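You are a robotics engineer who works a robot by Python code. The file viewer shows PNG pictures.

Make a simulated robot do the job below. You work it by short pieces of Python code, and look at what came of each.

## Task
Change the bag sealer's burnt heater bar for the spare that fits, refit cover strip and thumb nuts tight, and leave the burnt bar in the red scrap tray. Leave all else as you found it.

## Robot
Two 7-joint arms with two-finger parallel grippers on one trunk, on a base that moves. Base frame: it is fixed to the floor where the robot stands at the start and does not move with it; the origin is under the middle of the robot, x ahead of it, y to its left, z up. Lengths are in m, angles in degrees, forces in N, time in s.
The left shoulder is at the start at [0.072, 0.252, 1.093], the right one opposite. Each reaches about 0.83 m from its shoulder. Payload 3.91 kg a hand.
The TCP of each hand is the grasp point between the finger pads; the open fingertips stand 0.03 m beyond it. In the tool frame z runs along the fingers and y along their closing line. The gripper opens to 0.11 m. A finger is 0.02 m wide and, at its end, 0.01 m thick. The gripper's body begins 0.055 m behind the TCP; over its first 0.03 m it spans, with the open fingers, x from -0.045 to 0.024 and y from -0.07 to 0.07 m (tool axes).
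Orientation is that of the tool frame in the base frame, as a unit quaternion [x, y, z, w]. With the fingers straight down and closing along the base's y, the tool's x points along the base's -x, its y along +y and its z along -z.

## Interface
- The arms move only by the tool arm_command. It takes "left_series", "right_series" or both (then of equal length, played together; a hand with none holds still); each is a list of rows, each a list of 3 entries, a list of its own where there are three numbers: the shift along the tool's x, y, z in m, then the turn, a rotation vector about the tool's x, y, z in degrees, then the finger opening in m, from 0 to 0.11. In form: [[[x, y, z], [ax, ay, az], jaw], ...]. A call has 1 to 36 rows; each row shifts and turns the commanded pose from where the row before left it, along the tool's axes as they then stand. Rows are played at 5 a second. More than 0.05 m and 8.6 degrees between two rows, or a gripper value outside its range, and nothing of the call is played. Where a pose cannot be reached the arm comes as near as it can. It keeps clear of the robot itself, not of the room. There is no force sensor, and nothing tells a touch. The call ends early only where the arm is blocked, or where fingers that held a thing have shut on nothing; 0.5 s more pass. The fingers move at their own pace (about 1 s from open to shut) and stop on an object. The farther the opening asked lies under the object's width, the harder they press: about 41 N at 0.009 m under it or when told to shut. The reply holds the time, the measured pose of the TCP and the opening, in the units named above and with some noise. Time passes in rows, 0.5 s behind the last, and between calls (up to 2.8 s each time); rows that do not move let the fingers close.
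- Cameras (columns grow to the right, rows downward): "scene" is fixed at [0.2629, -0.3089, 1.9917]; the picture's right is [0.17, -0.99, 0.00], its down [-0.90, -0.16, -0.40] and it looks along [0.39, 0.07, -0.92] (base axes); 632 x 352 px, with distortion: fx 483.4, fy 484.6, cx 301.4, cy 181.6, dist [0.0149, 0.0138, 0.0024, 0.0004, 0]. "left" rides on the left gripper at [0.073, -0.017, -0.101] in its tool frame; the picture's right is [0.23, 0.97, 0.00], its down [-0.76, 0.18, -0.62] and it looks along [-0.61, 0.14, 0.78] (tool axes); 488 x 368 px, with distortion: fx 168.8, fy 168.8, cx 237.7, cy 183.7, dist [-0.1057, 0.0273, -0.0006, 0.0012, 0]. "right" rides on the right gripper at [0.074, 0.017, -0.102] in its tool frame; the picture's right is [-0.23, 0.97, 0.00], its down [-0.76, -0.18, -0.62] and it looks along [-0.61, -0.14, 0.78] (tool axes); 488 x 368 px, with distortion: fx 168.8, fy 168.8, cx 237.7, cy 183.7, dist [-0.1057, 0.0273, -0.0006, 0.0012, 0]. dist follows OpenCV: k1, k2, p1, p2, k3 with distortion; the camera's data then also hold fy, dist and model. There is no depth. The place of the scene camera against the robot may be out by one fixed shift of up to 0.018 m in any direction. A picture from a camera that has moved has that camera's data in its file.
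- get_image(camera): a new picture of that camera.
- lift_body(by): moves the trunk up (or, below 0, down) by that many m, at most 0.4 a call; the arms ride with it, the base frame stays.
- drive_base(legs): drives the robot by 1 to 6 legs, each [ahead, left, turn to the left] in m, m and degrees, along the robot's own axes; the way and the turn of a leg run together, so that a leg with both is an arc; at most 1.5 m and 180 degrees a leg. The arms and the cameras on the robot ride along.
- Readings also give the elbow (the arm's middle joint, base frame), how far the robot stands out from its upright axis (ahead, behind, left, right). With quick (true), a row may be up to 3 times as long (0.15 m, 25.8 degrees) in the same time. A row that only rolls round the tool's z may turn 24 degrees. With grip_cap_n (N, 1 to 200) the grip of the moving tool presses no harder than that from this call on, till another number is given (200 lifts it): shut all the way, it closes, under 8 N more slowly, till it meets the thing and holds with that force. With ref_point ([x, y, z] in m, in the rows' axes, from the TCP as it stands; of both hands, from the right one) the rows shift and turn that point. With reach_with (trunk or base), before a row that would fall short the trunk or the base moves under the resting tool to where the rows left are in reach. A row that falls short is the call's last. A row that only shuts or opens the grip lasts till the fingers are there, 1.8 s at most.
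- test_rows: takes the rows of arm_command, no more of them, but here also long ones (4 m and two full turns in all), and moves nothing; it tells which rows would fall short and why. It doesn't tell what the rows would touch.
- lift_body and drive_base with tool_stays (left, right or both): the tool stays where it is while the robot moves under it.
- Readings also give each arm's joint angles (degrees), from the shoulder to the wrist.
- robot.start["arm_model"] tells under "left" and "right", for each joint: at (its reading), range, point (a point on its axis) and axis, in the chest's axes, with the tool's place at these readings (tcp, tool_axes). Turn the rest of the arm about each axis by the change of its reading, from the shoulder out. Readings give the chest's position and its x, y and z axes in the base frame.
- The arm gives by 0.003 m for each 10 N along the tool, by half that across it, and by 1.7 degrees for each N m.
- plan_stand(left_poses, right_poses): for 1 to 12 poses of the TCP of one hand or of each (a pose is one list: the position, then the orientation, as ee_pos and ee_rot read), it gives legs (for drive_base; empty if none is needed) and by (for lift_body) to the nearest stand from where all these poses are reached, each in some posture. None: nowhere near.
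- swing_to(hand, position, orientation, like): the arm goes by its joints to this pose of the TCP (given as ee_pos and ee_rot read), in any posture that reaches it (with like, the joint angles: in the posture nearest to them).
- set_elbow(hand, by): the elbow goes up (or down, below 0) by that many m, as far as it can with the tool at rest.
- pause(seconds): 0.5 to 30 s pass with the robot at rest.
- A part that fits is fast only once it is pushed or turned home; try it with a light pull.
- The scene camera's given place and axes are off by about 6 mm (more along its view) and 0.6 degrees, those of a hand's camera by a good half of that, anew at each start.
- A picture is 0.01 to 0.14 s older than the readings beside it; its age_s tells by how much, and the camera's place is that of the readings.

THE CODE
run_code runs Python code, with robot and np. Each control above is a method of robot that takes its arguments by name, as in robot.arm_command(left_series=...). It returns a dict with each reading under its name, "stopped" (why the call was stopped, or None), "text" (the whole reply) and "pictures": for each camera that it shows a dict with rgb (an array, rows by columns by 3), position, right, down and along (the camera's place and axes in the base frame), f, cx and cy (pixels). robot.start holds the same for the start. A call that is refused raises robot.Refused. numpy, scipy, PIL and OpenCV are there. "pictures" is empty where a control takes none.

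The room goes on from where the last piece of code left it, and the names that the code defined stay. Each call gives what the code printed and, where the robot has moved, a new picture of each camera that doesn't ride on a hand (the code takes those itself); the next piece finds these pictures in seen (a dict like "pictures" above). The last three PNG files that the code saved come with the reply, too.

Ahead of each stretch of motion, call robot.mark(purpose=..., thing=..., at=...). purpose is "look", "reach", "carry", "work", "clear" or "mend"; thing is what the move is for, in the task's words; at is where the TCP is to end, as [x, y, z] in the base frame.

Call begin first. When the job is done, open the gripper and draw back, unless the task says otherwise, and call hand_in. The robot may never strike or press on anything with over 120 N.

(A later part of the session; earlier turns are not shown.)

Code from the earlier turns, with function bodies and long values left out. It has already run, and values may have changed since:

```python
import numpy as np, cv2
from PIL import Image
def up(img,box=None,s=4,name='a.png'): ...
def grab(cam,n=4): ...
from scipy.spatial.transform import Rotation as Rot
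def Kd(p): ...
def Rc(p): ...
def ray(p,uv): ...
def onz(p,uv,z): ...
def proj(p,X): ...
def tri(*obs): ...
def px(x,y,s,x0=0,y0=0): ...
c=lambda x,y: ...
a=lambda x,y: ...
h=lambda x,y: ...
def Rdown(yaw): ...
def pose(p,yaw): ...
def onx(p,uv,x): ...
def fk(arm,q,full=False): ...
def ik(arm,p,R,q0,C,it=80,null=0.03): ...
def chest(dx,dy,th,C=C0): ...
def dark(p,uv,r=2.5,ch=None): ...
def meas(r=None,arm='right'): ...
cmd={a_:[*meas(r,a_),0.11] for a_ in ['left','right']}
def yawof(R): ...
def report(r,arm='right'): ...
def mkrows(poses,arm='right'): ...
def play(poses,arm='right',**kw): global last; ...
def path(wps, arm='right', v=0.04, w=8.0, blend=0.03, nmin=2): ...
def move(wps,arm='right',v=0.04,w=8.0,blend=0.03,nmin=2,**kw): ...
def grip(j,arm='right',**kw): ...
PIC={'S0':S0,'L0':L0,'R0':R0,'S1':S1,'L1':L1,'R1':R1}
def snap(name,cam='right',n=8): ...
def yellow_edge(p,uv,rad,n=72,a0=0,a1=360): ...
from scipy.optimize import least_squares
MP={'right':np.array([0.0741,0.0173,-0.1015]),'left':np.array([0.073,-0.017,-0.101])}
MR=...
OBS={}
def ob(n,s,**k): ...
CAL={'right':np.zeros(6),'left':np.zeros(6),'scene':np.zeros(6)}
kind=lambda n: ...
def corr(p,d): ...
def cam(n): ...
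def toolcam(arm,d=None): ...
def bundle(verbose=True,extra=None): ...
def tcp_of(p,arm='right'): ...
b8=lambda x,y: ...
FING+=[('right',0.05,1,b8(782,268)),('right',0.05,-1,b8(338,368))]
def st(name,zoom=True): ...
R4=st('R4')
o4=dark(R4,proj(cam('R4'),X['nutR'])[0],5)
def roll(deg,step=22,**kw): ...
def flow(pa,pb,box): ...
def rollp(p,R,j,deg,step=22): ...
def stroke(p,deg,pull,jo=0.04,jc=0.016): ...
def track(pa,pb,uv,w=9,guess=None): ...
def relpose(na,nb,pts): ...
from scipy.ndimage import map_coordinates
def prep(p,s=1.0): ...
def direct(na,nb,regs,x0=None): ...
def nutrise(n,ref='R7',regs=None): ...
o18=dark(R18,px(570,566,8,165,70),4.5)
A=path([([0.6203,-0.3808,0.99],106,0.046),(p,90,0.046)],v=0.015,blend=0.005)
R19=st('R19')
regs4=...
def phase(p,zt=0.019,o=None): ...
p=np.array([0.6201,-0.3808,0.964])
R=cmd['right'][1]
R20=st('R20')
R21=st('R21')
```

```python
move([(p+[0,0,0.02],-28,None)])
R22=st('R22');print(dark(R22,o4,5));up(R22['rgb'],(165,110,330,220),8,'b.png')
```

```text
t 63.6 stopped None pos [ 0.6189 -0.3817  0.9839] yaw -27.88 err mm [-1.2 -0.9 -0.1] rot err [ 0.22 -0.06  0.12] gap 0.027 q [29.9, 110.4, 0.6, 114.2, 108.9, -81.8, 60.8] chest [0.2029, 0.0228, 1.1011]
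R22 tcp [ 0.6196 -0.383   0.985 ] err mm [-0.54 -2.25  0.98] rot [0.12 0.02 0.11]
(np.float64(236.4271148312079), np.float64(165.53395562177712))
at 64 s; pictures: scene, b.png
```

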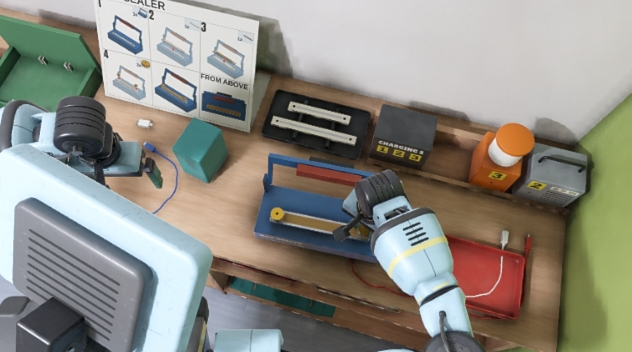

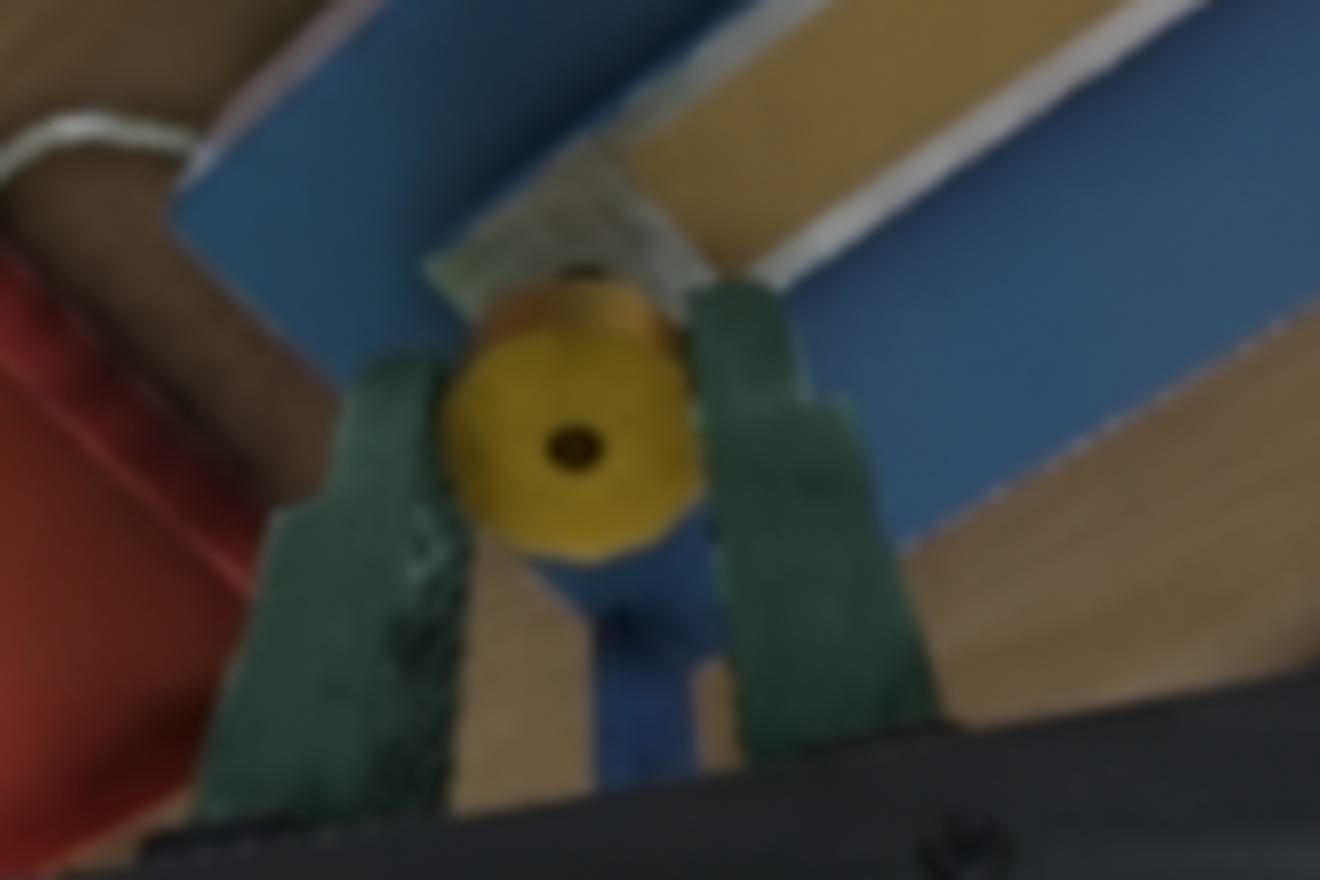

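```python
cmd['right'][0]=cmd['right'][0]+[-0.0005,-0.0006,0.0003]
PARK_R=np.array([0.572,-0.085,0.884])
robot.mark(purpose='carry',thing='right thumb nut',at=PARK_R.tolist())
move([([0.617,-0.36,1.0],-24,None),([0.605,-0.27,1.005],-5,None)])
R23=st('R23');up(R23['rgb'],None,3,'a.png');S4=snap('S4','scene')
move([([0.575,-0.095,0.995],20,None),(PARK_R+[0,0,0.015],30,None)],blend=0.035)
R24=st('R24');up(R24['rgb'],None,3,'b.png');S5=snap('S5','scene');up(S5['rgb'],(250,190,390,270),10,'c.png');print(dark(R24,o4,5))
```

```text
t 64.9 stopped None pos [ 0.6059 -0.2688  1.0053] yaw -5.04 err mm [0.9 1.2 0.3] rot err [ 0.12  0.11 -0.04] gap 0.027 q [13.7, 122.2, 20.7, 122.7, 117.3, -74.9, 54.5] chest [0.203, 0.0228, 1.1011]
R23 tcp [ 0.6059 -0.2693  1.0056] err mm [0.88 0.72 0.64] rot [ 0.19  0.07 -0.02]
t 67.2 stopped None pos [ 0.5722 -0.0839  0.8986] yaw 30.13 err mm [ 0.2  1.1 -0.4] rot err [0.05 0.25 0.13] gap 0.027 q [-33.6, 139.9, 59.8, 127.2, 98.9, -68.4, 60.0] chest [0.2029, 0.0229, 1.1011]
R24 tcp [ 0.573 -0.084  0.898] err mm [ 1.01  1.01 -0.99] rot [0.08 0.17 0.01]
(np.float64(236.33263931414575), np.float64(165.54513165952235))
at 67 s; pictures: scene, a.png, b.png, c.png
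```

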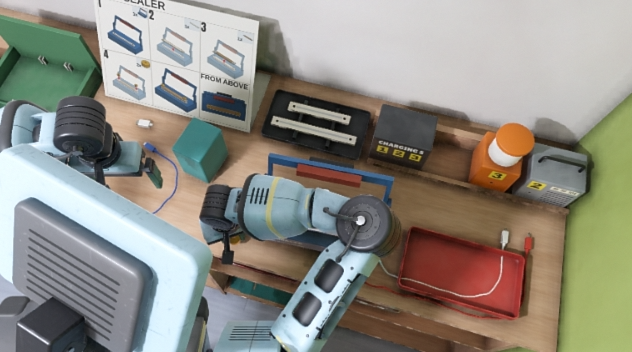

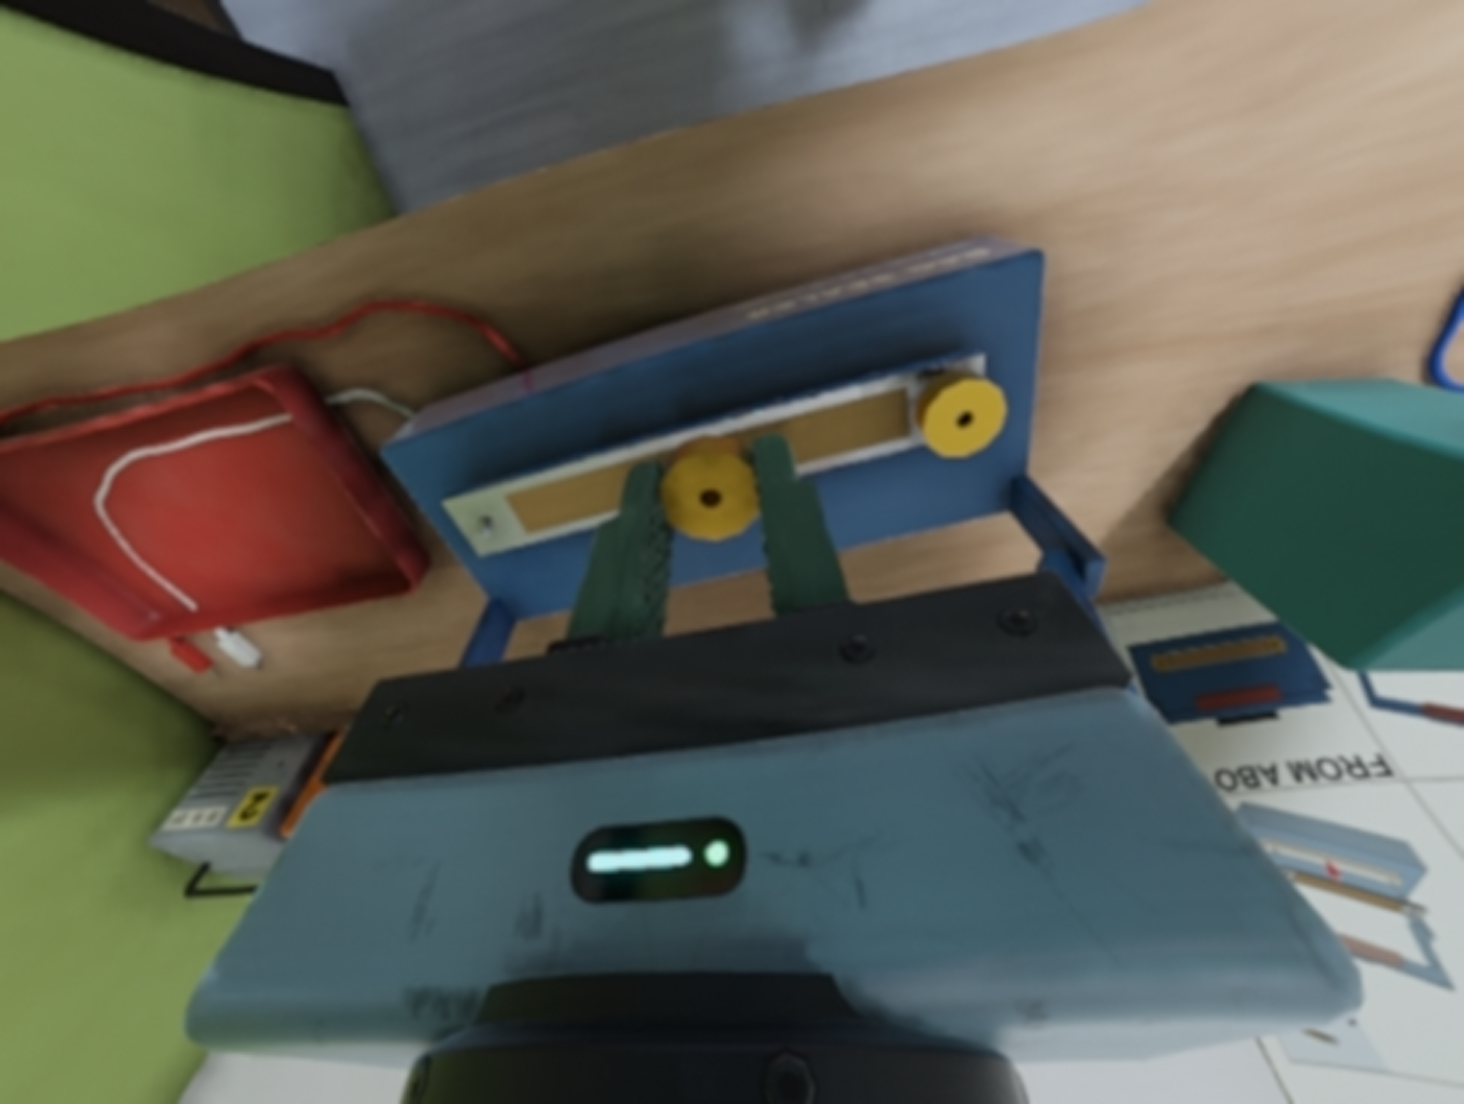

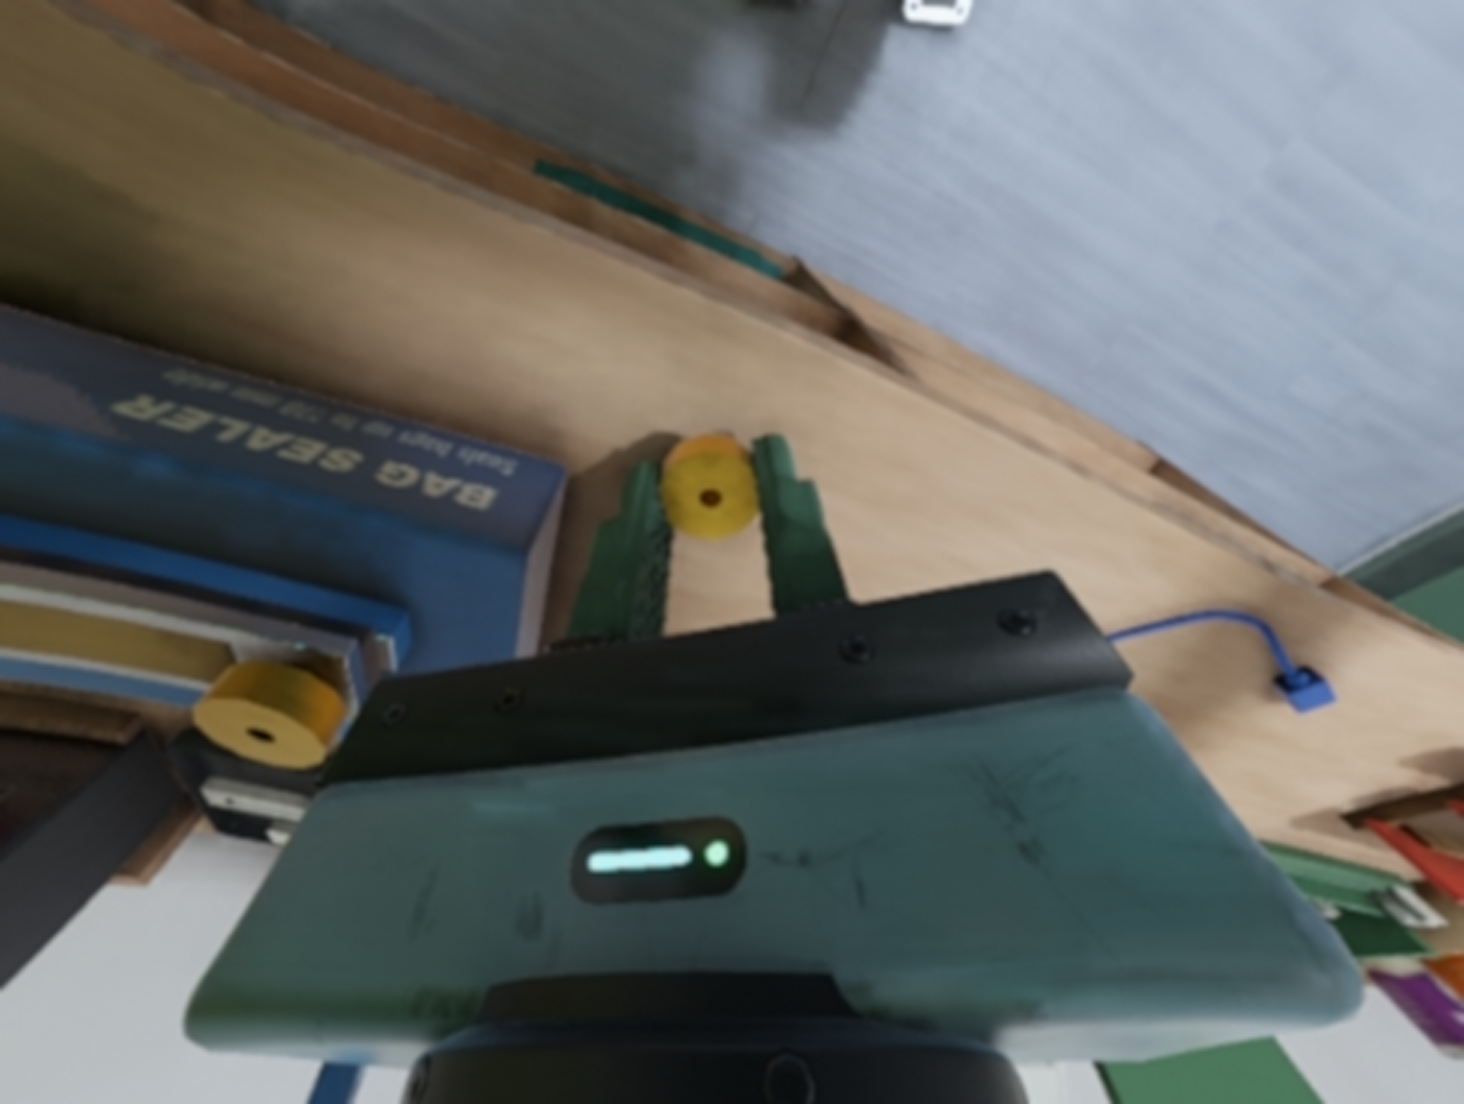

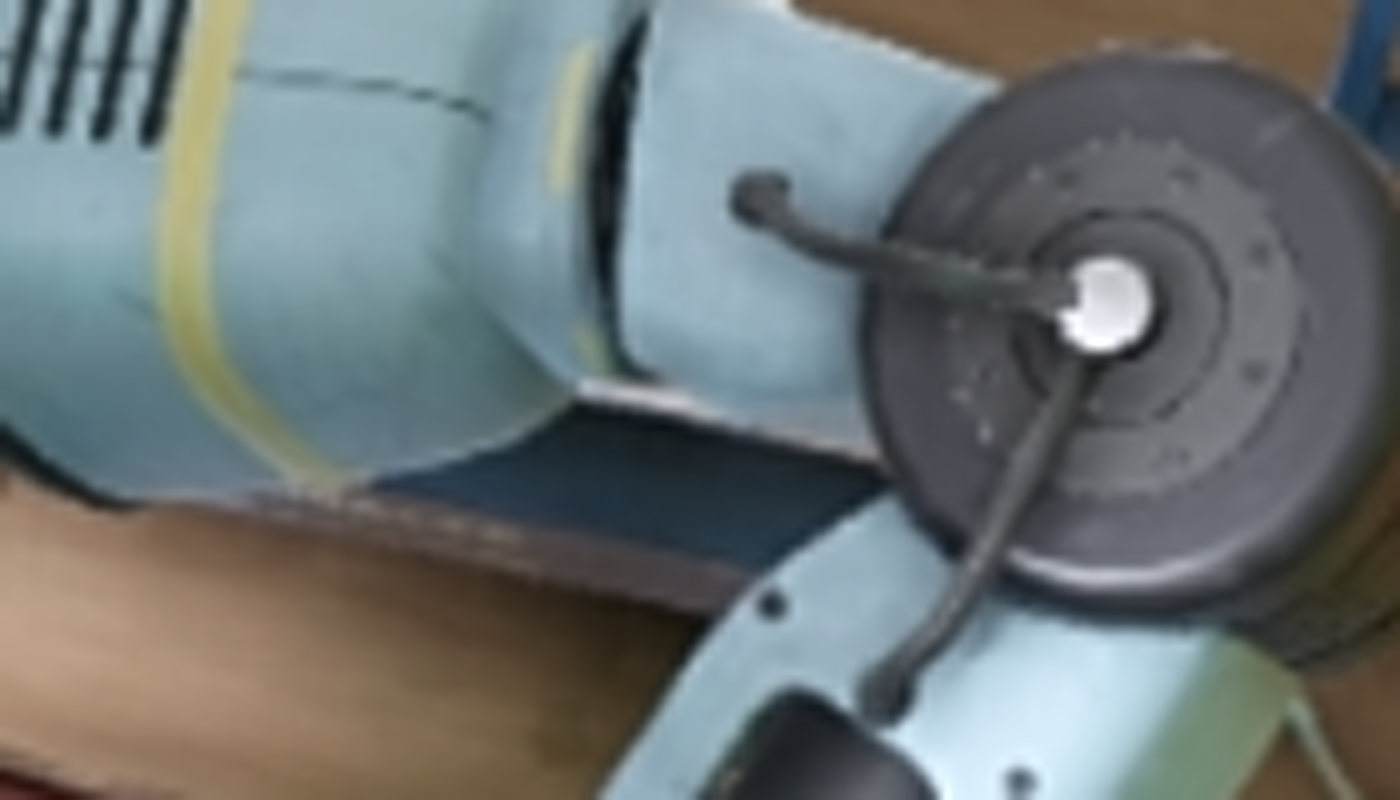

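```python
up(R24['rgb'],(20,120,200,270),7,'a.png');up(R23['rgb'],(115,120,205,200),12,'b.png');up(R23['rgb'],(275,70,365,175),10,'c.png')
```

```text
at 67 s; pictures: a.png, b.png, c.png
```

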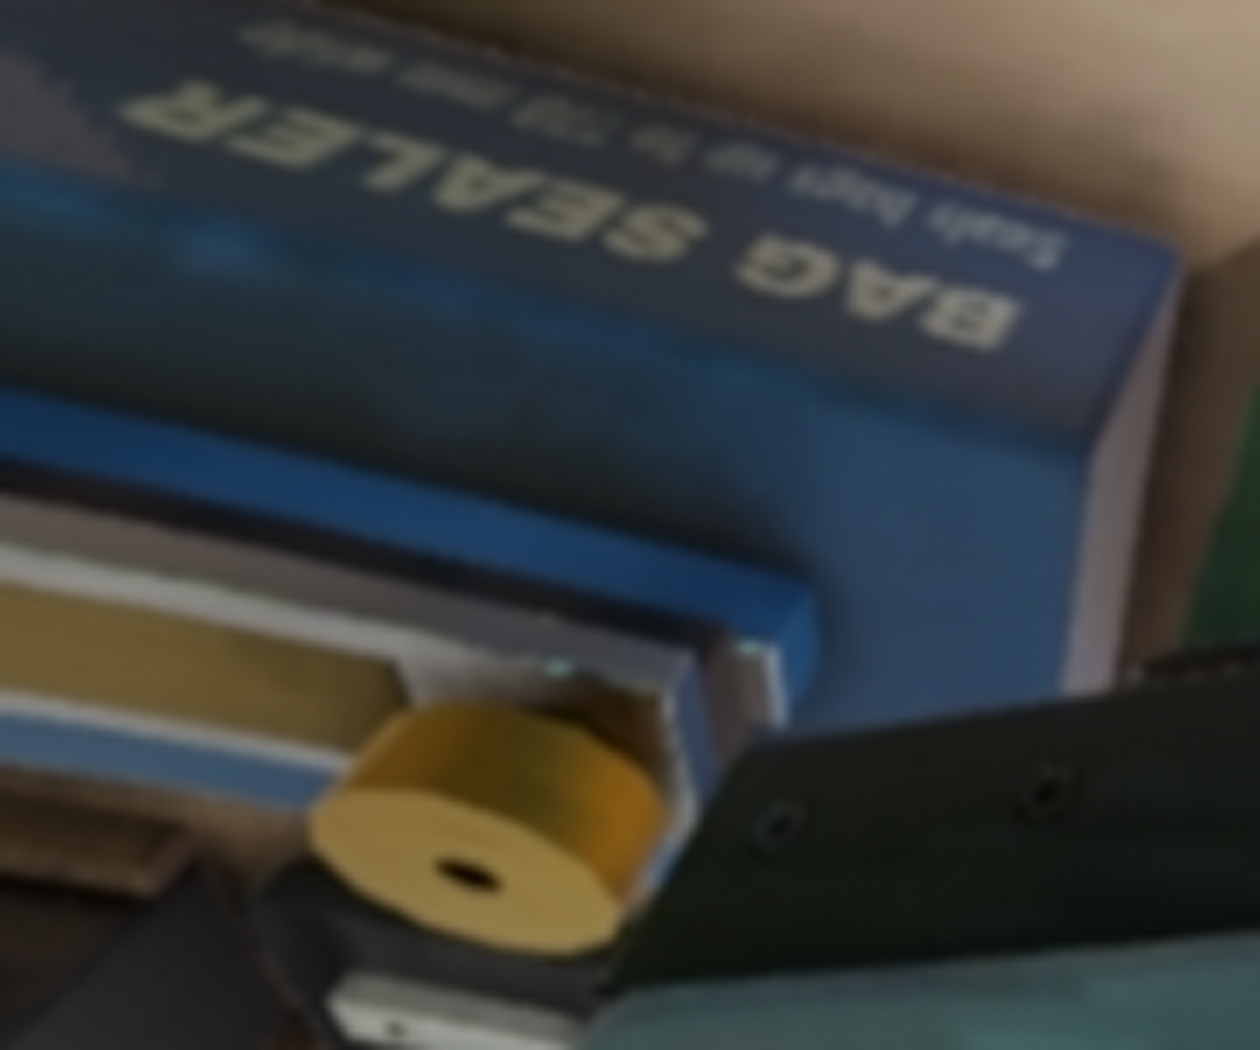

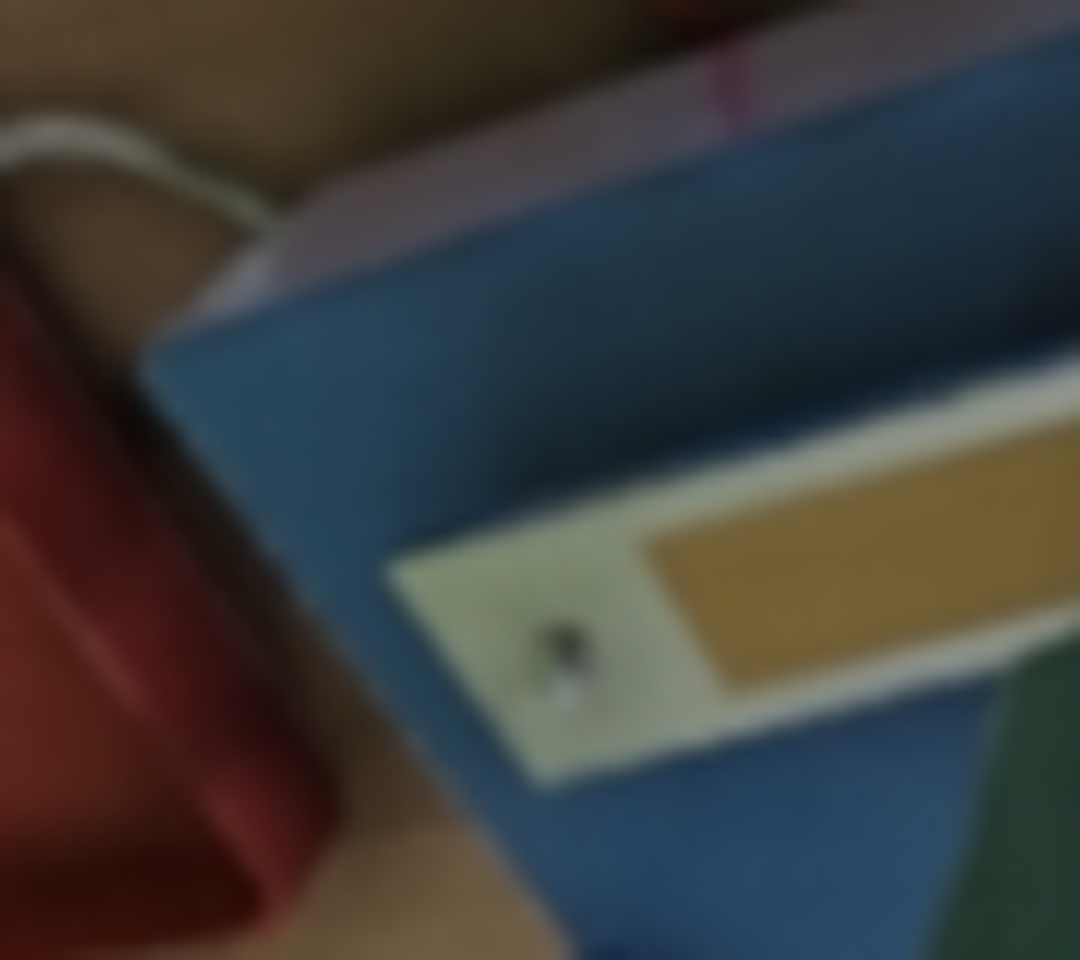

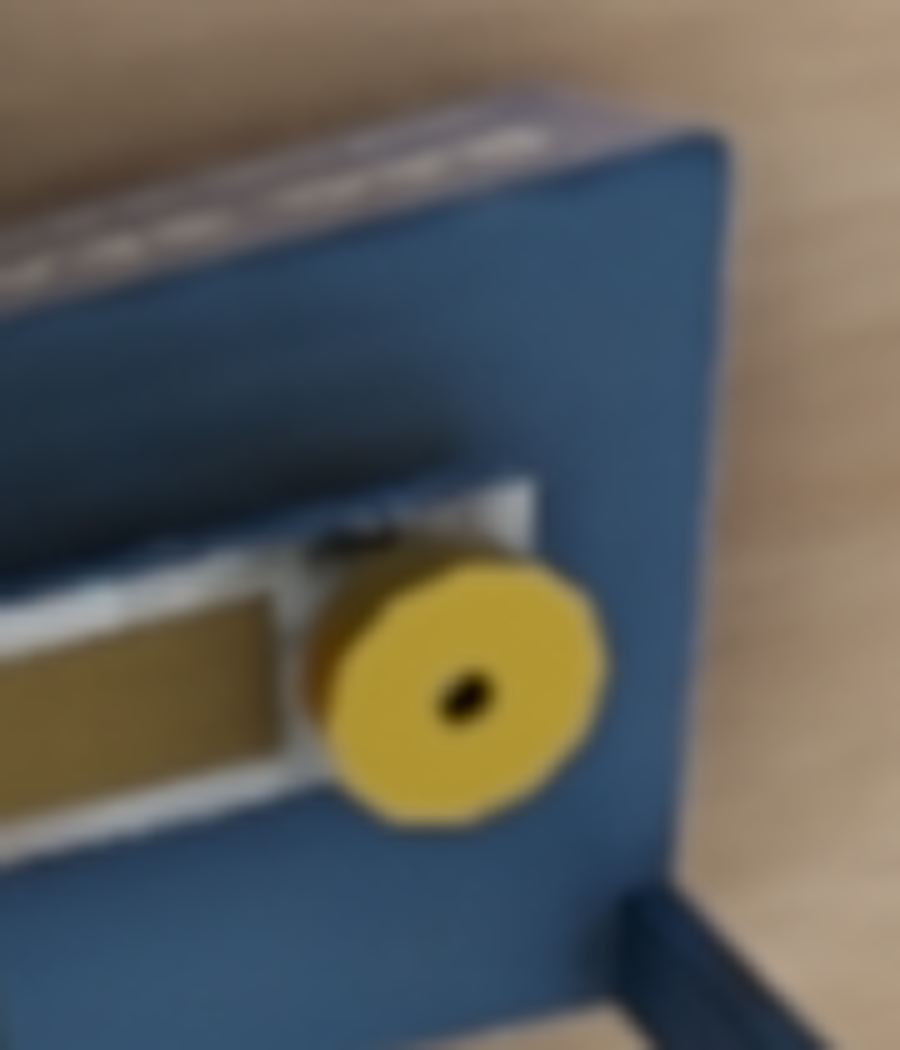

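```python
from scipy.sparse import lil_matrix
DP={}
def basepose(n):
    p=PIC[n]
    if 'bp' not in p:
        arm=kind(n);P,R=tcp_of(p,arm);Pm,Rm=meas(p['read'],arm);p['bp']=((P+Pm)/2,Rot.concatenate([R,Rm]).mean().as_matrix())
    return p['bp']
rod=lambda d:cv2.Rodrigues(np.radians(np.array(d,float)))[0]
def toolpose(n,dp=None):
    P,R=basepose(n);dp=DP.get(n,np.zeros(6)) if dp is None else dp
    return P+dp[:3],rod(dp[3:])@R
def cam(n,d=None,dp=None):
    k=kind(n);d=CAL[k] if d is None else d
    if k=='scene':return corr(PIC[n],d)
    P,R=toolpose(n,dp);q=dict(PIC[n]);M=MR[k].as_matrix()
    q['position']=P+R@(MP[k]+M@d[:3]);q['right'],q['down'],q['along']=(R@M@rod(d[3:])).T;return q
SAMEZ=[('nutR','nutL'),('FR','FL'),('FRb','FLb'),('tape1','tape2'),('tape1','tape3'),('tape1','tape4'),('tape1','sFL'),('tape1','sFR'),('tape1','sBR')]
def bundle(show=None):
    names=list(OBS);X0=[tri(*[(cam(k),v[0]) for k,v in OBS[n].items()])[0] for n in names]
    pics=sorted({k for n in names for k in OBS[n]});hp=[k for k in pics if k[0]!='S'];o0=21+6*len(hp)
    def res(x,det=False):
        D={'right':x[:6],'left':x[6:12],'scene':x[12:18]};f=x[18:21];dp=dict(zip(hp,x[21:o0].reshape(-1,6)));X=dict(zip(names,x[o0:].reshape(-1,3)));o=[];lab=[]
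        for k in pics:
            ns=[n for n in names if k in OBS[n]];uv=proj(cam(k,D[kind(k)],dp.get(k)),np.array([X[n] for n in ns]))
            for n,u in zip(ns,uv): o.append((u-OBS[n][k][0])/OBS[n][k][1]);lab.append((n,k))
        for arm,g,s,uv in FING: o.append((proj(toolcam(arm,D[arm]),[f[0],s*(g/2+f[1]),f[2]])[0]-uv)/0.8);lab.append((arm,g,s))
        o+=[D['right']/np.r_[.003,.003,.005,[.35]*3],D['left']/np.r_[.003,.003,.005,[.35]*3],D['scene']/np.r_[[.012]*3,[.6]*3],(f-[.009,.0005,.0295])/[.0015,.001,.001]]
        o+=[dp[k]/np.r_[[.00055]*3,[.08]*3] for k in hp]
        o.append([(X[a_][2]-X[b_][2])/.0003 for a_,b_ in SAMEZ if a_ in X and b_ in X])
        oo,v=ray(toolcam('right',D['right']),(236.55,166.3));o.append([(oo+v*(0.02-oo[2])/v[2])[1]/0.0002])
        return (o,lab,X,D,dp) if det else np.concatenate(o)
    s=least_squares(res,np.r_[CAL['right'],CAL['left'],CAL['scene'],.01,.0005,.0295,np.ravel([DP.get(k,np.zeros(6)) for k in hp]),np.ravel(X0)],loss='soft_l1',f_scale=2,x_scale='jac',max_nfev=12)
    o,lab,X,D,dp=res(s.x,True);CAL.update(D);DP.update(dp);sd=np.sqrt(np.diag(np.linalg.inv(s.jac.T@s.jac)))
    print('cost',s.cost,CAL,s.x[18:21],'sd',sd[:6]);print([(l,e.round(1)) for l,e in zip(lab,o) if abs(e).max()>2])
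    for i,n in enumerate(names):
        if show is None or n in show:print(n,X[n],sd[o0+3*i:o0+3+3*i])
    return X
A7=lambda x,y:px(x,y,7,20,120);B12=lambda x,y:px(x,y,12,115,120);C10=lambda x,y:px(x,y,10,275,70)
ob('nutL',0.25,R23=dark(R23,C10(466,697),4.5),R24=A7(469,874))
ob('FL',0.7,R23=C10(730,130),R24=A7(1090,452));ob('FLb',0.7,R23=C10(540,86),R24=A7(1182,250))
ob('FR',0.6,R23=B12(130,365),R6=b8(128,72),R7=b8(1045,170),R18=px(962,215,8,165,70),R22=b8(166,208),R21=b8(240,445))
ob('FRb',0.8,R23=B12(320,188))
ob('tape1',0.5,R23=B12(640,542),R22=b8(620,155));ob('tape2',0.5,R23=B12(730,700))
ob('tape3',0.5,R23=C10(274,588),R24=A7(397,662));ob('tape4',0.6,R23=C10(285,752),R1=px(1066,375,8,165,125))
ob('sFL',0.5,R23=C10(537,478),R24=A7(666,692),L1=px(700,368,12,40,40))
ob('sFR',0.5,R23=B12(385,568),R22=b8(420,265),R18=px(728,450,8,165,70));ob('sBR',0.5,R23=B12(540,790),R18=px(490,362,8,165,70),R19=b8(731,412))
ob('nutR',0.25,R4=o4);ob('FR',0.6,R4=b8(476,625));ob('FR',0.6,R19=b8(466,606))
ob('l2',0.6,R23=h(252,806),R6=h(251,820));ob('tealb',1.0,R23=h(1255,383))
X=bundle()
def onvert(p,uv,xy):
    o,v=ray(p,uv);t=((np.array(xy[:2])-o[:2])@v[:2])/(v[:2]@v[:2]);return o+t*v
def onplane(p,uv,P0,n):
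    o,v=ray(p,uv);return o+v*((P0-o)@n)/(v@n)
ax=(X['nutL']-X['nutR']);print(np.linalg.norm(ax),np.degrees(np.arctan2(ax[1],ax[0])));ax/=np.linalg.norm(ax);nx=np.array([ax[1],-ax[0],0])
print('strip bottom',onvert(cam('R24'),A7(692,652),X['sFL']))
for w in [0.011,0.012,0.013]:print('bar bottom',w,onplane(cam('R24'),A7(722,630),X['nutL']-w*nx,nx))
print('ped',onz(cam('R24'),A7(808,580),X['FL'][2]),'nut side',onplane(cam('R24'),A7(425,790),X['nutL']-0.0135*nx,nx),onplane(cam('R24'),A7(487,700),X['nutL']-0.0135*nx,nx))
print('stud top',onvert(cam('R23'),B12(565,692),X['nutR']))
```

```text
cost 61.411852633189554 {'right': array([ 0.0008, -0.0006, -0.0042,  0.1358, -0.0645,  0.3124]), 'left': array([ 0.0007, -0.0002, -0.0082,  0.0619, -0.1137, -0.1676]), 'scene': array([-0.0048,  0.0007,  0.0099,  0.2884, -0.1617, -0.1936])} [0.0112 0.0007 0.0302] sd [0.0004 0.001  0.0013 0.1569 0.1257 0.11  ]
[(('cab', 'L1'), array([ 2.2, -1.1])), (('tealb', 'R0'), array([-2. , -0.2])), (('FL', 'R1'), array([2.1, 0.5])), (('tape1', 'R1'), array([-2.9, -1.1])), (('tape1', 'R22'), array([2.1, 0.2])), (('armR', 'S0'), array([-0.1,  3.2]))]
nutR [ 0.6201 -0.3808  0.9427] [0.0003 0.0004 0.0016]
nutL [ 0.6272 -0.1807  0.9425] [0.0005 0.0004 0.0016]
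blue [0.7824 0.1965 0.8495] [0.003  0.0029 0.0037]
white [0.8474 0.2321 0.8525] [0.0039 0.0034 0.0044]
red [0.7987 0.3348 0.8504] [0.0033 0.0043 0.0042]
white2 [ 0.6975 -0.726   0.8479] [0.0029 0.004  0.0049]
red2 [ 0.6919 -0.7832  0.8464] [0.0028 0.0043 0.0047]
l3 [ 0.8173 -0.6766  0.9298] [0.002  0.0026 0.0025]
l2 [ 0.808  -0.7661  0.9304] [0.0022 0.003  0.0026]
FR [ 0.5797 -0.4278  0.899 ] [0.0004 0.0004 0.0016]
FL [ 0.5897 -0.1307  0.8989] [0.0007 0.0006 0.0016]
FLb [ 0.5903 -0.1308  0.8501] [0.0009 0.0006 0.002 ]
FRb [ 0.5793 -0.429   0.85  ] [0.001  0.0012 0.002 ]
tealb [0.7084 0.0206 0.8511] [0.0018 0.0017 0.003 ]
teal1 [0.7133 0.0212 0.9684] [0.0019 0.0014 0.0025]
teal2 [0.7331 0.0899 0.9724] [0.0021 0.0017 0.0025]
armL [ 0.7307 -0.1461  1.0297] [0.0018 0.0014 0.0026]
armR [ 0.7145 -0.4212  1.0348] [0.0015 0.0017 0.0022]
cab [0.5774 0.0724 0.0102] [0.0041 0.0051 0.0174]
tape1 [ 0.6101 -0.3646  0.9268] [0.0004 0.0005 0.0016]
tape2 [ 0.6316 -0.3654  0.9269] [0.0005 0.0005 0.0016]
tape3 [ 0.6162 -0.1954  0.9268] [0.0006 0.0005 0.0016]
tape4 [ 0.6373 -0.1963  0.9268] [0.0009 0.0007 0.0016]
sFL [ 0.6114 -0.166   0.9268] [0.0007 0.0005 0.0016]
sFR [ 0.6033 -0.394   0.9268] [0.0005 0.0005 0.0016]
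sBR [ 0.6357 -0.3948  0.9268] [0.0004 0.0005 0.0016]
0.20026589398095157 87.96813075161896
strip bottom [ 0.6113 -0.1662  0.9212]
bar bottom 0.011 [ 0.6166 -0.1675  0.9136]
bar bottom 0.012 [ 0.6157 -0.167   0.9143]
bar bottom 0.013 [ 0.6147 -0.1665  0.915 ]
ped [ 0.6222 -0.1646  0.8989] nut side [ 0.6136 -0.1818  0.9416] [ 0.6136 -0.1828  0.9307]
stud top [ 0.6217 -0.3797  0.9322]
at 67 s; pictures: none, as the robot has not moved
```

```python
cmd['right'][0]=cmd['right'][0]+[0.0005,0.0006,0]
PARK_R=np.array([0.5725,-0.0844,0.886])
move([(PARK_R,30,None)],v=0.008)
R25=st('R25');print(dark(R25,o4,5))
robot.mark(purpose='clear',thing='right thumb nut',at=(PARK_R+[0,0,0.04]).tolist())
grip(0.046)
R26=st('R26');print(dark(R26,o4,5));up(R26['rgb'],(165,110,330,220),8,'a.png')
```

```text
t 68.2 stopped None pos [ 0.5721 -0.0849  0.8855] yaw 30.02 err mm [-0.4 -0.5 -0.5] rot err [-0.03  0.11  0.02] gap 0.027 q [-34.8, 140.3, 58.5, 127.3, 97.0, -67.0, 60.8] chest [0.2029, 0.0228, 1.1011]
R25 tcp [ 0.5727 -0.0845  0.8863] err mm [ 0.25 -0.09  0.34] rot [ 0.09  0.16 -0.01]
(np.float64(236.3661113905273), np.float64(165.56258160222313))
t 68.8 stopped None pos [ 0.5725 -0.0842  0.8861] yaw 30.02 err mm [0.  0.2 0.1] rot err [-0.03  0.11  0.02] gap 0.046 q [-34.6, 140.3, 58.5, 127.3, 97.2, -67.1, 60.7] chest [0.2029, 0.0228, 1.1011]
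R26 tcp [ 0.5728 -0.0849  0.8868] err mm [ 0.34 -0.46  0.82] rot [-0.04  0.21  0.03]
(np.float64(236.43370068927925), np.float64(161.88755403247794))
at 69 s; pictures: scene, a.png
```

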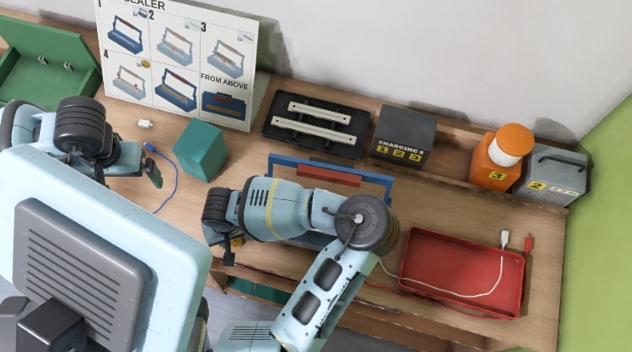

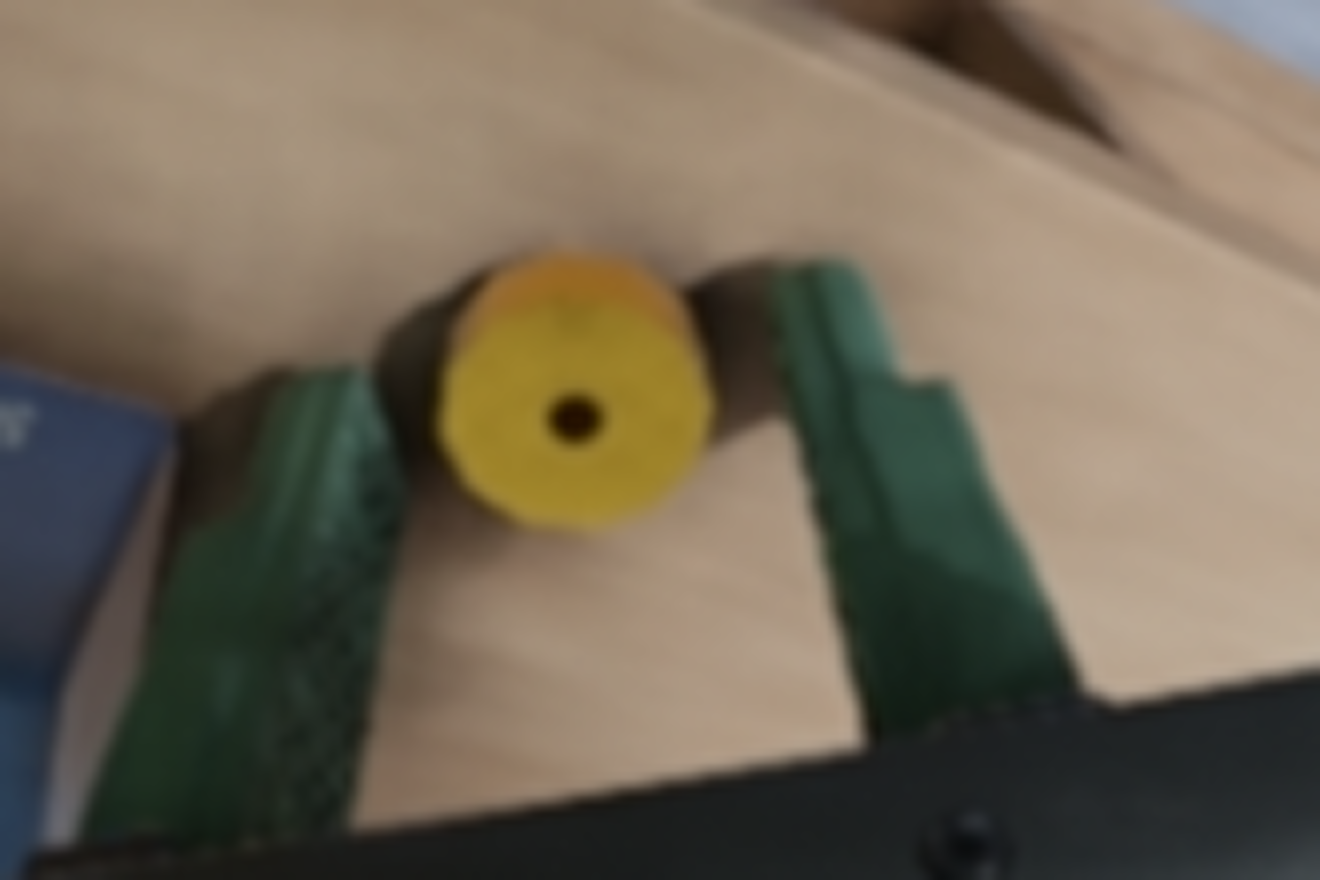

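```python
NL=np.array([0.6272,-0.1807,0.9605])
robot.mark(purpose='reach',thing='left thumb nut',at=NL.tolist())
move([([0.575,-0.09,0.965],15,0.046),([0.6272,-0.1807,0.992],-60,0.046),([0.6272,-0.1807,0.98],-80,0.046)],blend=0.025)
R27=st('R27');o27=dark(R27,proj(cam('R27'),X['nutL'])[0],4.5);print(onz(cam('R27'),o27,0.9426))
S6=snap('S6','scene');L6=snap('L6','left')
G=np.array([0.5725,-0.0844,0.861])
obs=[(cam('R26'),dark(R26,(236.4,162),5)),(cam('S6'),dark(S6,proj(cam('S6'),G)[0])),(cam('L6'),dark(L6,proj(cam('L6'),G)[0]))]
print(tri(*obs),[o[1] for o in obs])
up(R27['rgb'],None,3,'a.png');up(L6['rgb'],(40,30,200,140),8,'b.png')
```

```text
t 72.4 stopped None pos [ 0.6264 -0.1823  0.9805] yaw -79.86 err mm [-0.8 -1.6  0.5] rot err [ 0.09 -0.07  0.14] gap 0.046 q [-14.5, 127.2, 49.2, 119.6, 111.6, -76.0, 144.5] chest [0.2029, 0.0228, 1.1013]
R27 tcp [ 0.627  -0.1812  0.9803] err mm [-0.23 -0.49  0.25] rot [ 0.11 -0.06  0.02]
[ 0.6263 -0.1808  0.9426]
(array([ 0.5708, -0.0849,  0.8613]), [0.0008, 0.0003, 0.0006]) [(np.float64(236.43370068927925), np.float64(161.88755403247794)), (np.float64(234.79106129791063), np.float64(239.94050089940498)), (np.float64(159.65629752475954), np.float64(63.17812806042109))]
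at 72 s; pictures: scene, a.png, b.png
```

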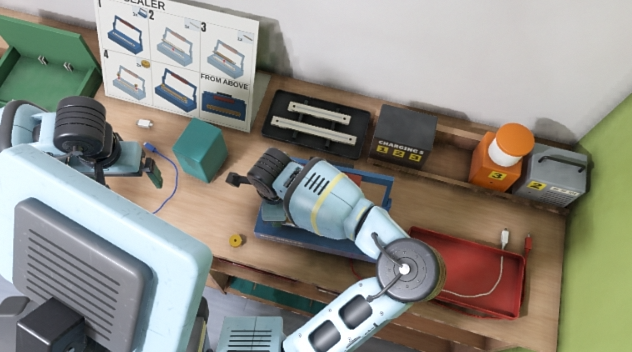

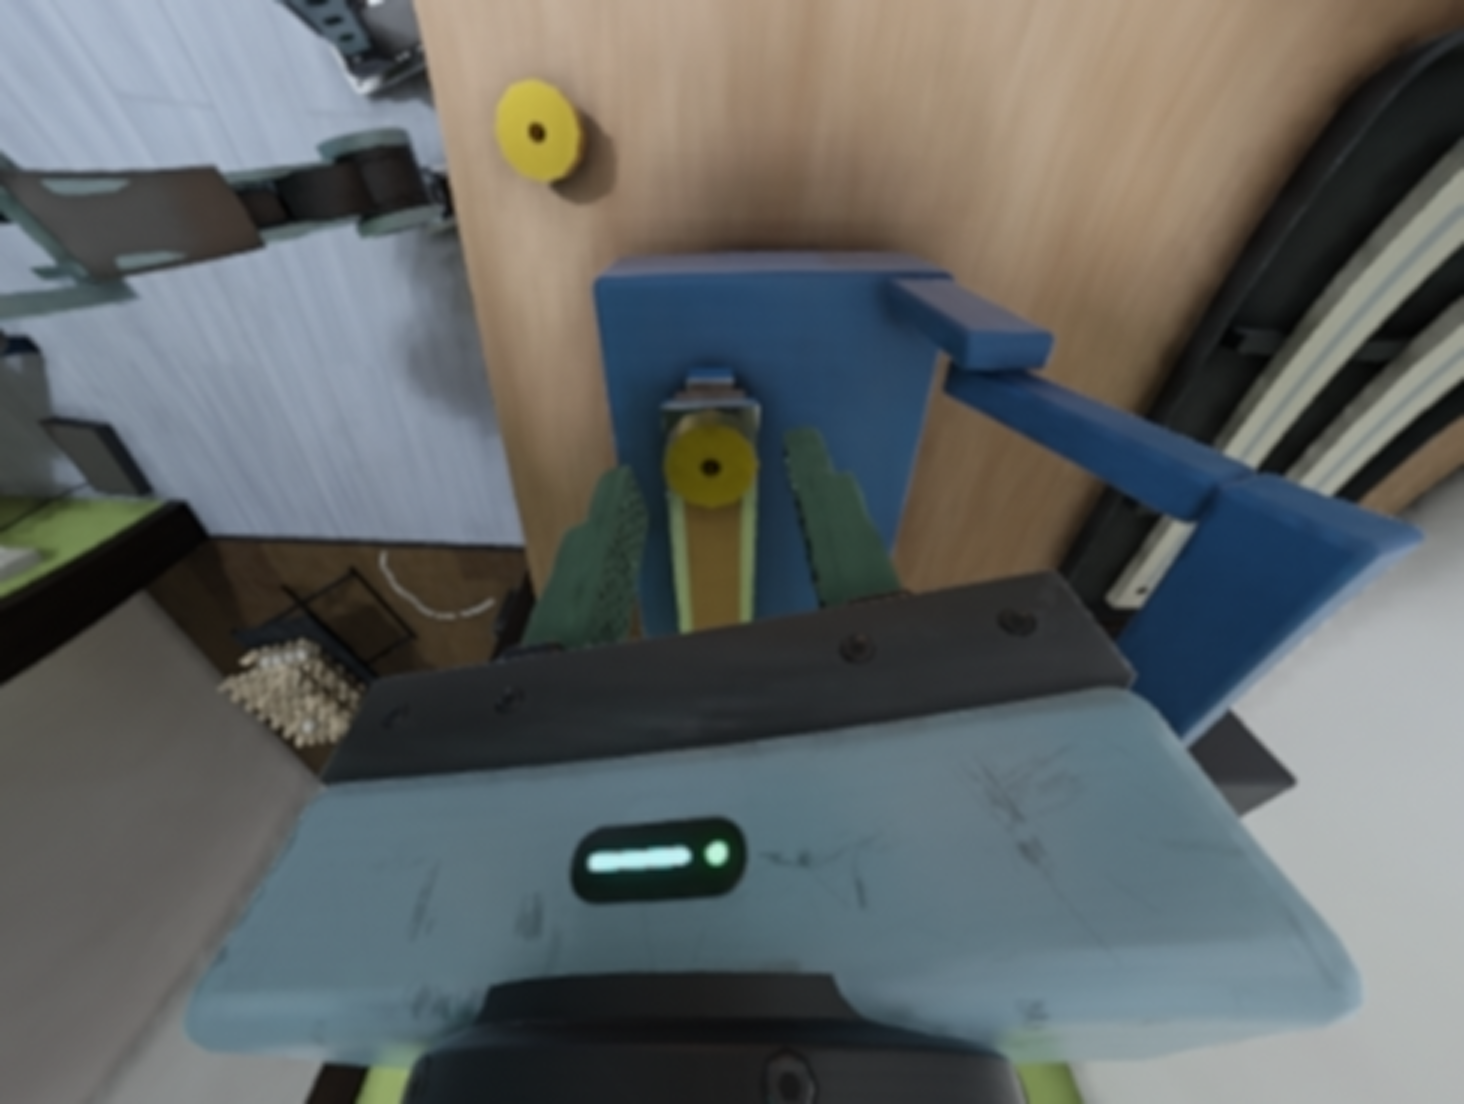

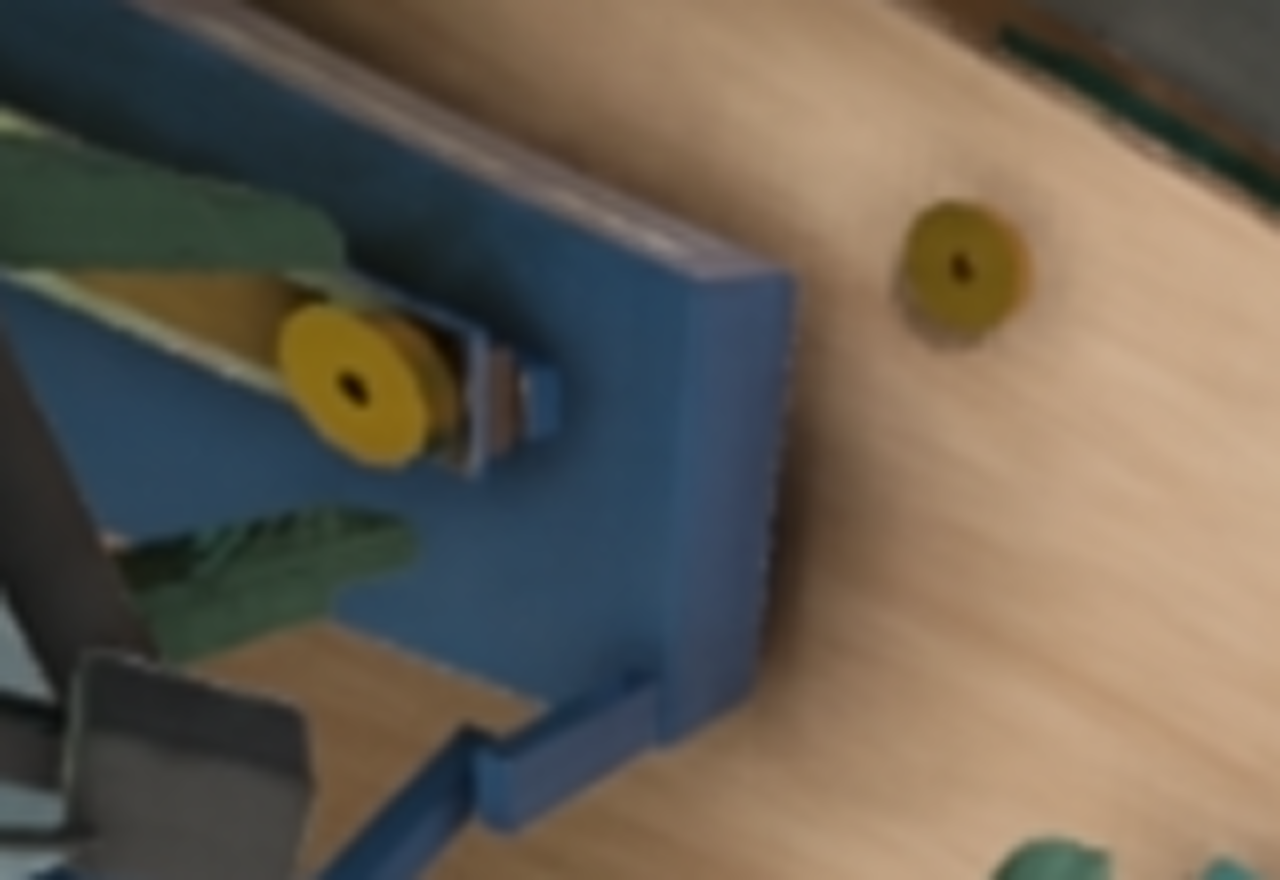

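```python
from scipy.ndimage import gaussian_filter1d
def rect(n,C,half=0.02,N=400,ex=(0,-1,0),ey=(-1,0,0),half2=None):
    half2=half2 or half;M=int(N*half2/half)
    XX,YY=np.meshgrid(np.linspace(-half,half,N),np.linspace(-half2,half2,M))
    uv=proj(cam(n) if isinstance(n,str) else n,C+XX.reshape(-1,1)*np.array(ex)+YY.reshape(-1,1)*np.array(ey)).reshape(M,N,2).astype(np.float32)
    return cv2.remap((PIC[n] if isinstance(n,str) else n)['rgb'],uv[...,0],uv[...,1],cv2.INTER_CUBIC)
def norm(t): t=t.astype(float);return (t/np.percentile(t,99)*245).clip(0,255).astype(np.uint8)
op=dark(R27,h(537,132),4);print(tri(*obs,(cam('R27'),op)))
tl=[]
for n,C in [('R27',onz(cam('R27'),op,0.861)),('R26',onz(cam('R26'),obs[0][1],0.861)),('R23',X['nutL']),('R27',onz(cam('R27'),o27,0.9426)),('R24',X['nutL']),('R18',onz(cam('R18'),o18,0.947))]:
    t=rect(n,C);tl.append(norm(t));g=t.astype(float);Y=(g[...,0]+g[...,1])/2-g[...,2]
    an=np.radians(np.arange(0,360,2.));rr=np.arange(130,165,.25);rad=np.array([rr[gaussian_filter1d(map_coordinates(Y,[199.5-rr*np.cos(t_),199.5-rr*np.sin(t_)],order=1),12,order=1).argmin()] for t_ in an])/10
    rad=np.clip(rad-gaussian_filter1d(rad,8,mode='wrap'),-.5,.5);F=np.fft.rfft(rad)/90
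    print(n,abs(F[8:19]).round(2),[(k,round(-np.degrees(np.angle(F[k]))/k,1)) for k in (10,12,14,16)])
Image.fromarray(np.vstack([np.hstack(tl[:3]),np.hstack(tl[3:])])).save('a.png')
```

```text
(array([ 0.5704, -0.0851,  0.8621]), [0.0008, 0.0001, 0.0009, 0.0006])
R27 [0.05 0.02 0.03 0.02 0.11 0.02 0.02 0.02 0.04 0.05 0.02] [(10, np.float64(7.7)), (12, np.float64(-5.5)), (14, np.float64(-3.1)), (16, np.float64(-1.1))]
R26 [0.05 0.15 0.11 0.11 0.03 0.05 0.04 0.07 0.02 0.03 0.01] [(10, np.float64(11.5)), (12, np.float64(-12.5)), (14, np.float64(-7.8)), (16, np.float64(0.6))]
R23 [0.05 0.05 0.03 0.11 0.07 0.02 0.04 0.   0.07 0.04 0.04] [(10, np.float64(16.0)), (12, np.float64(-2.7)), (14, np.float64(-10.4)), (16, np.float64(-1.9))]
R27 [0.08 0.05 0.05 0.05 0.12 0.05 0.07 0.06 0.07 0.05 0.03] [(10, np.float64(4.1)), (12, np.float64(-2.5)), (14, np.float64(-3.9)), (16, np.float64(11.1))]
R24 [0.12 0.04 0.07 0.05 0.1  0.02 0.04 0.04 0.02 0.07 0.04] [(10, np.float64(-5.2)), (12, np.float64(-5.0)), (14, np.float64(-5.8)), (16, np.float64(-0.5))]
R18 [0.08 0.01 0.05 0.02 0.1  0.05 0.06 0.06 0.02 0.06 0.07] [(10, np.float64(-1.2)), (12, np.float64(-13.4)), (14, np.float64(9.0)), (16, np.float64(-1.4))]
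at 72 s; pictures: a.png
```

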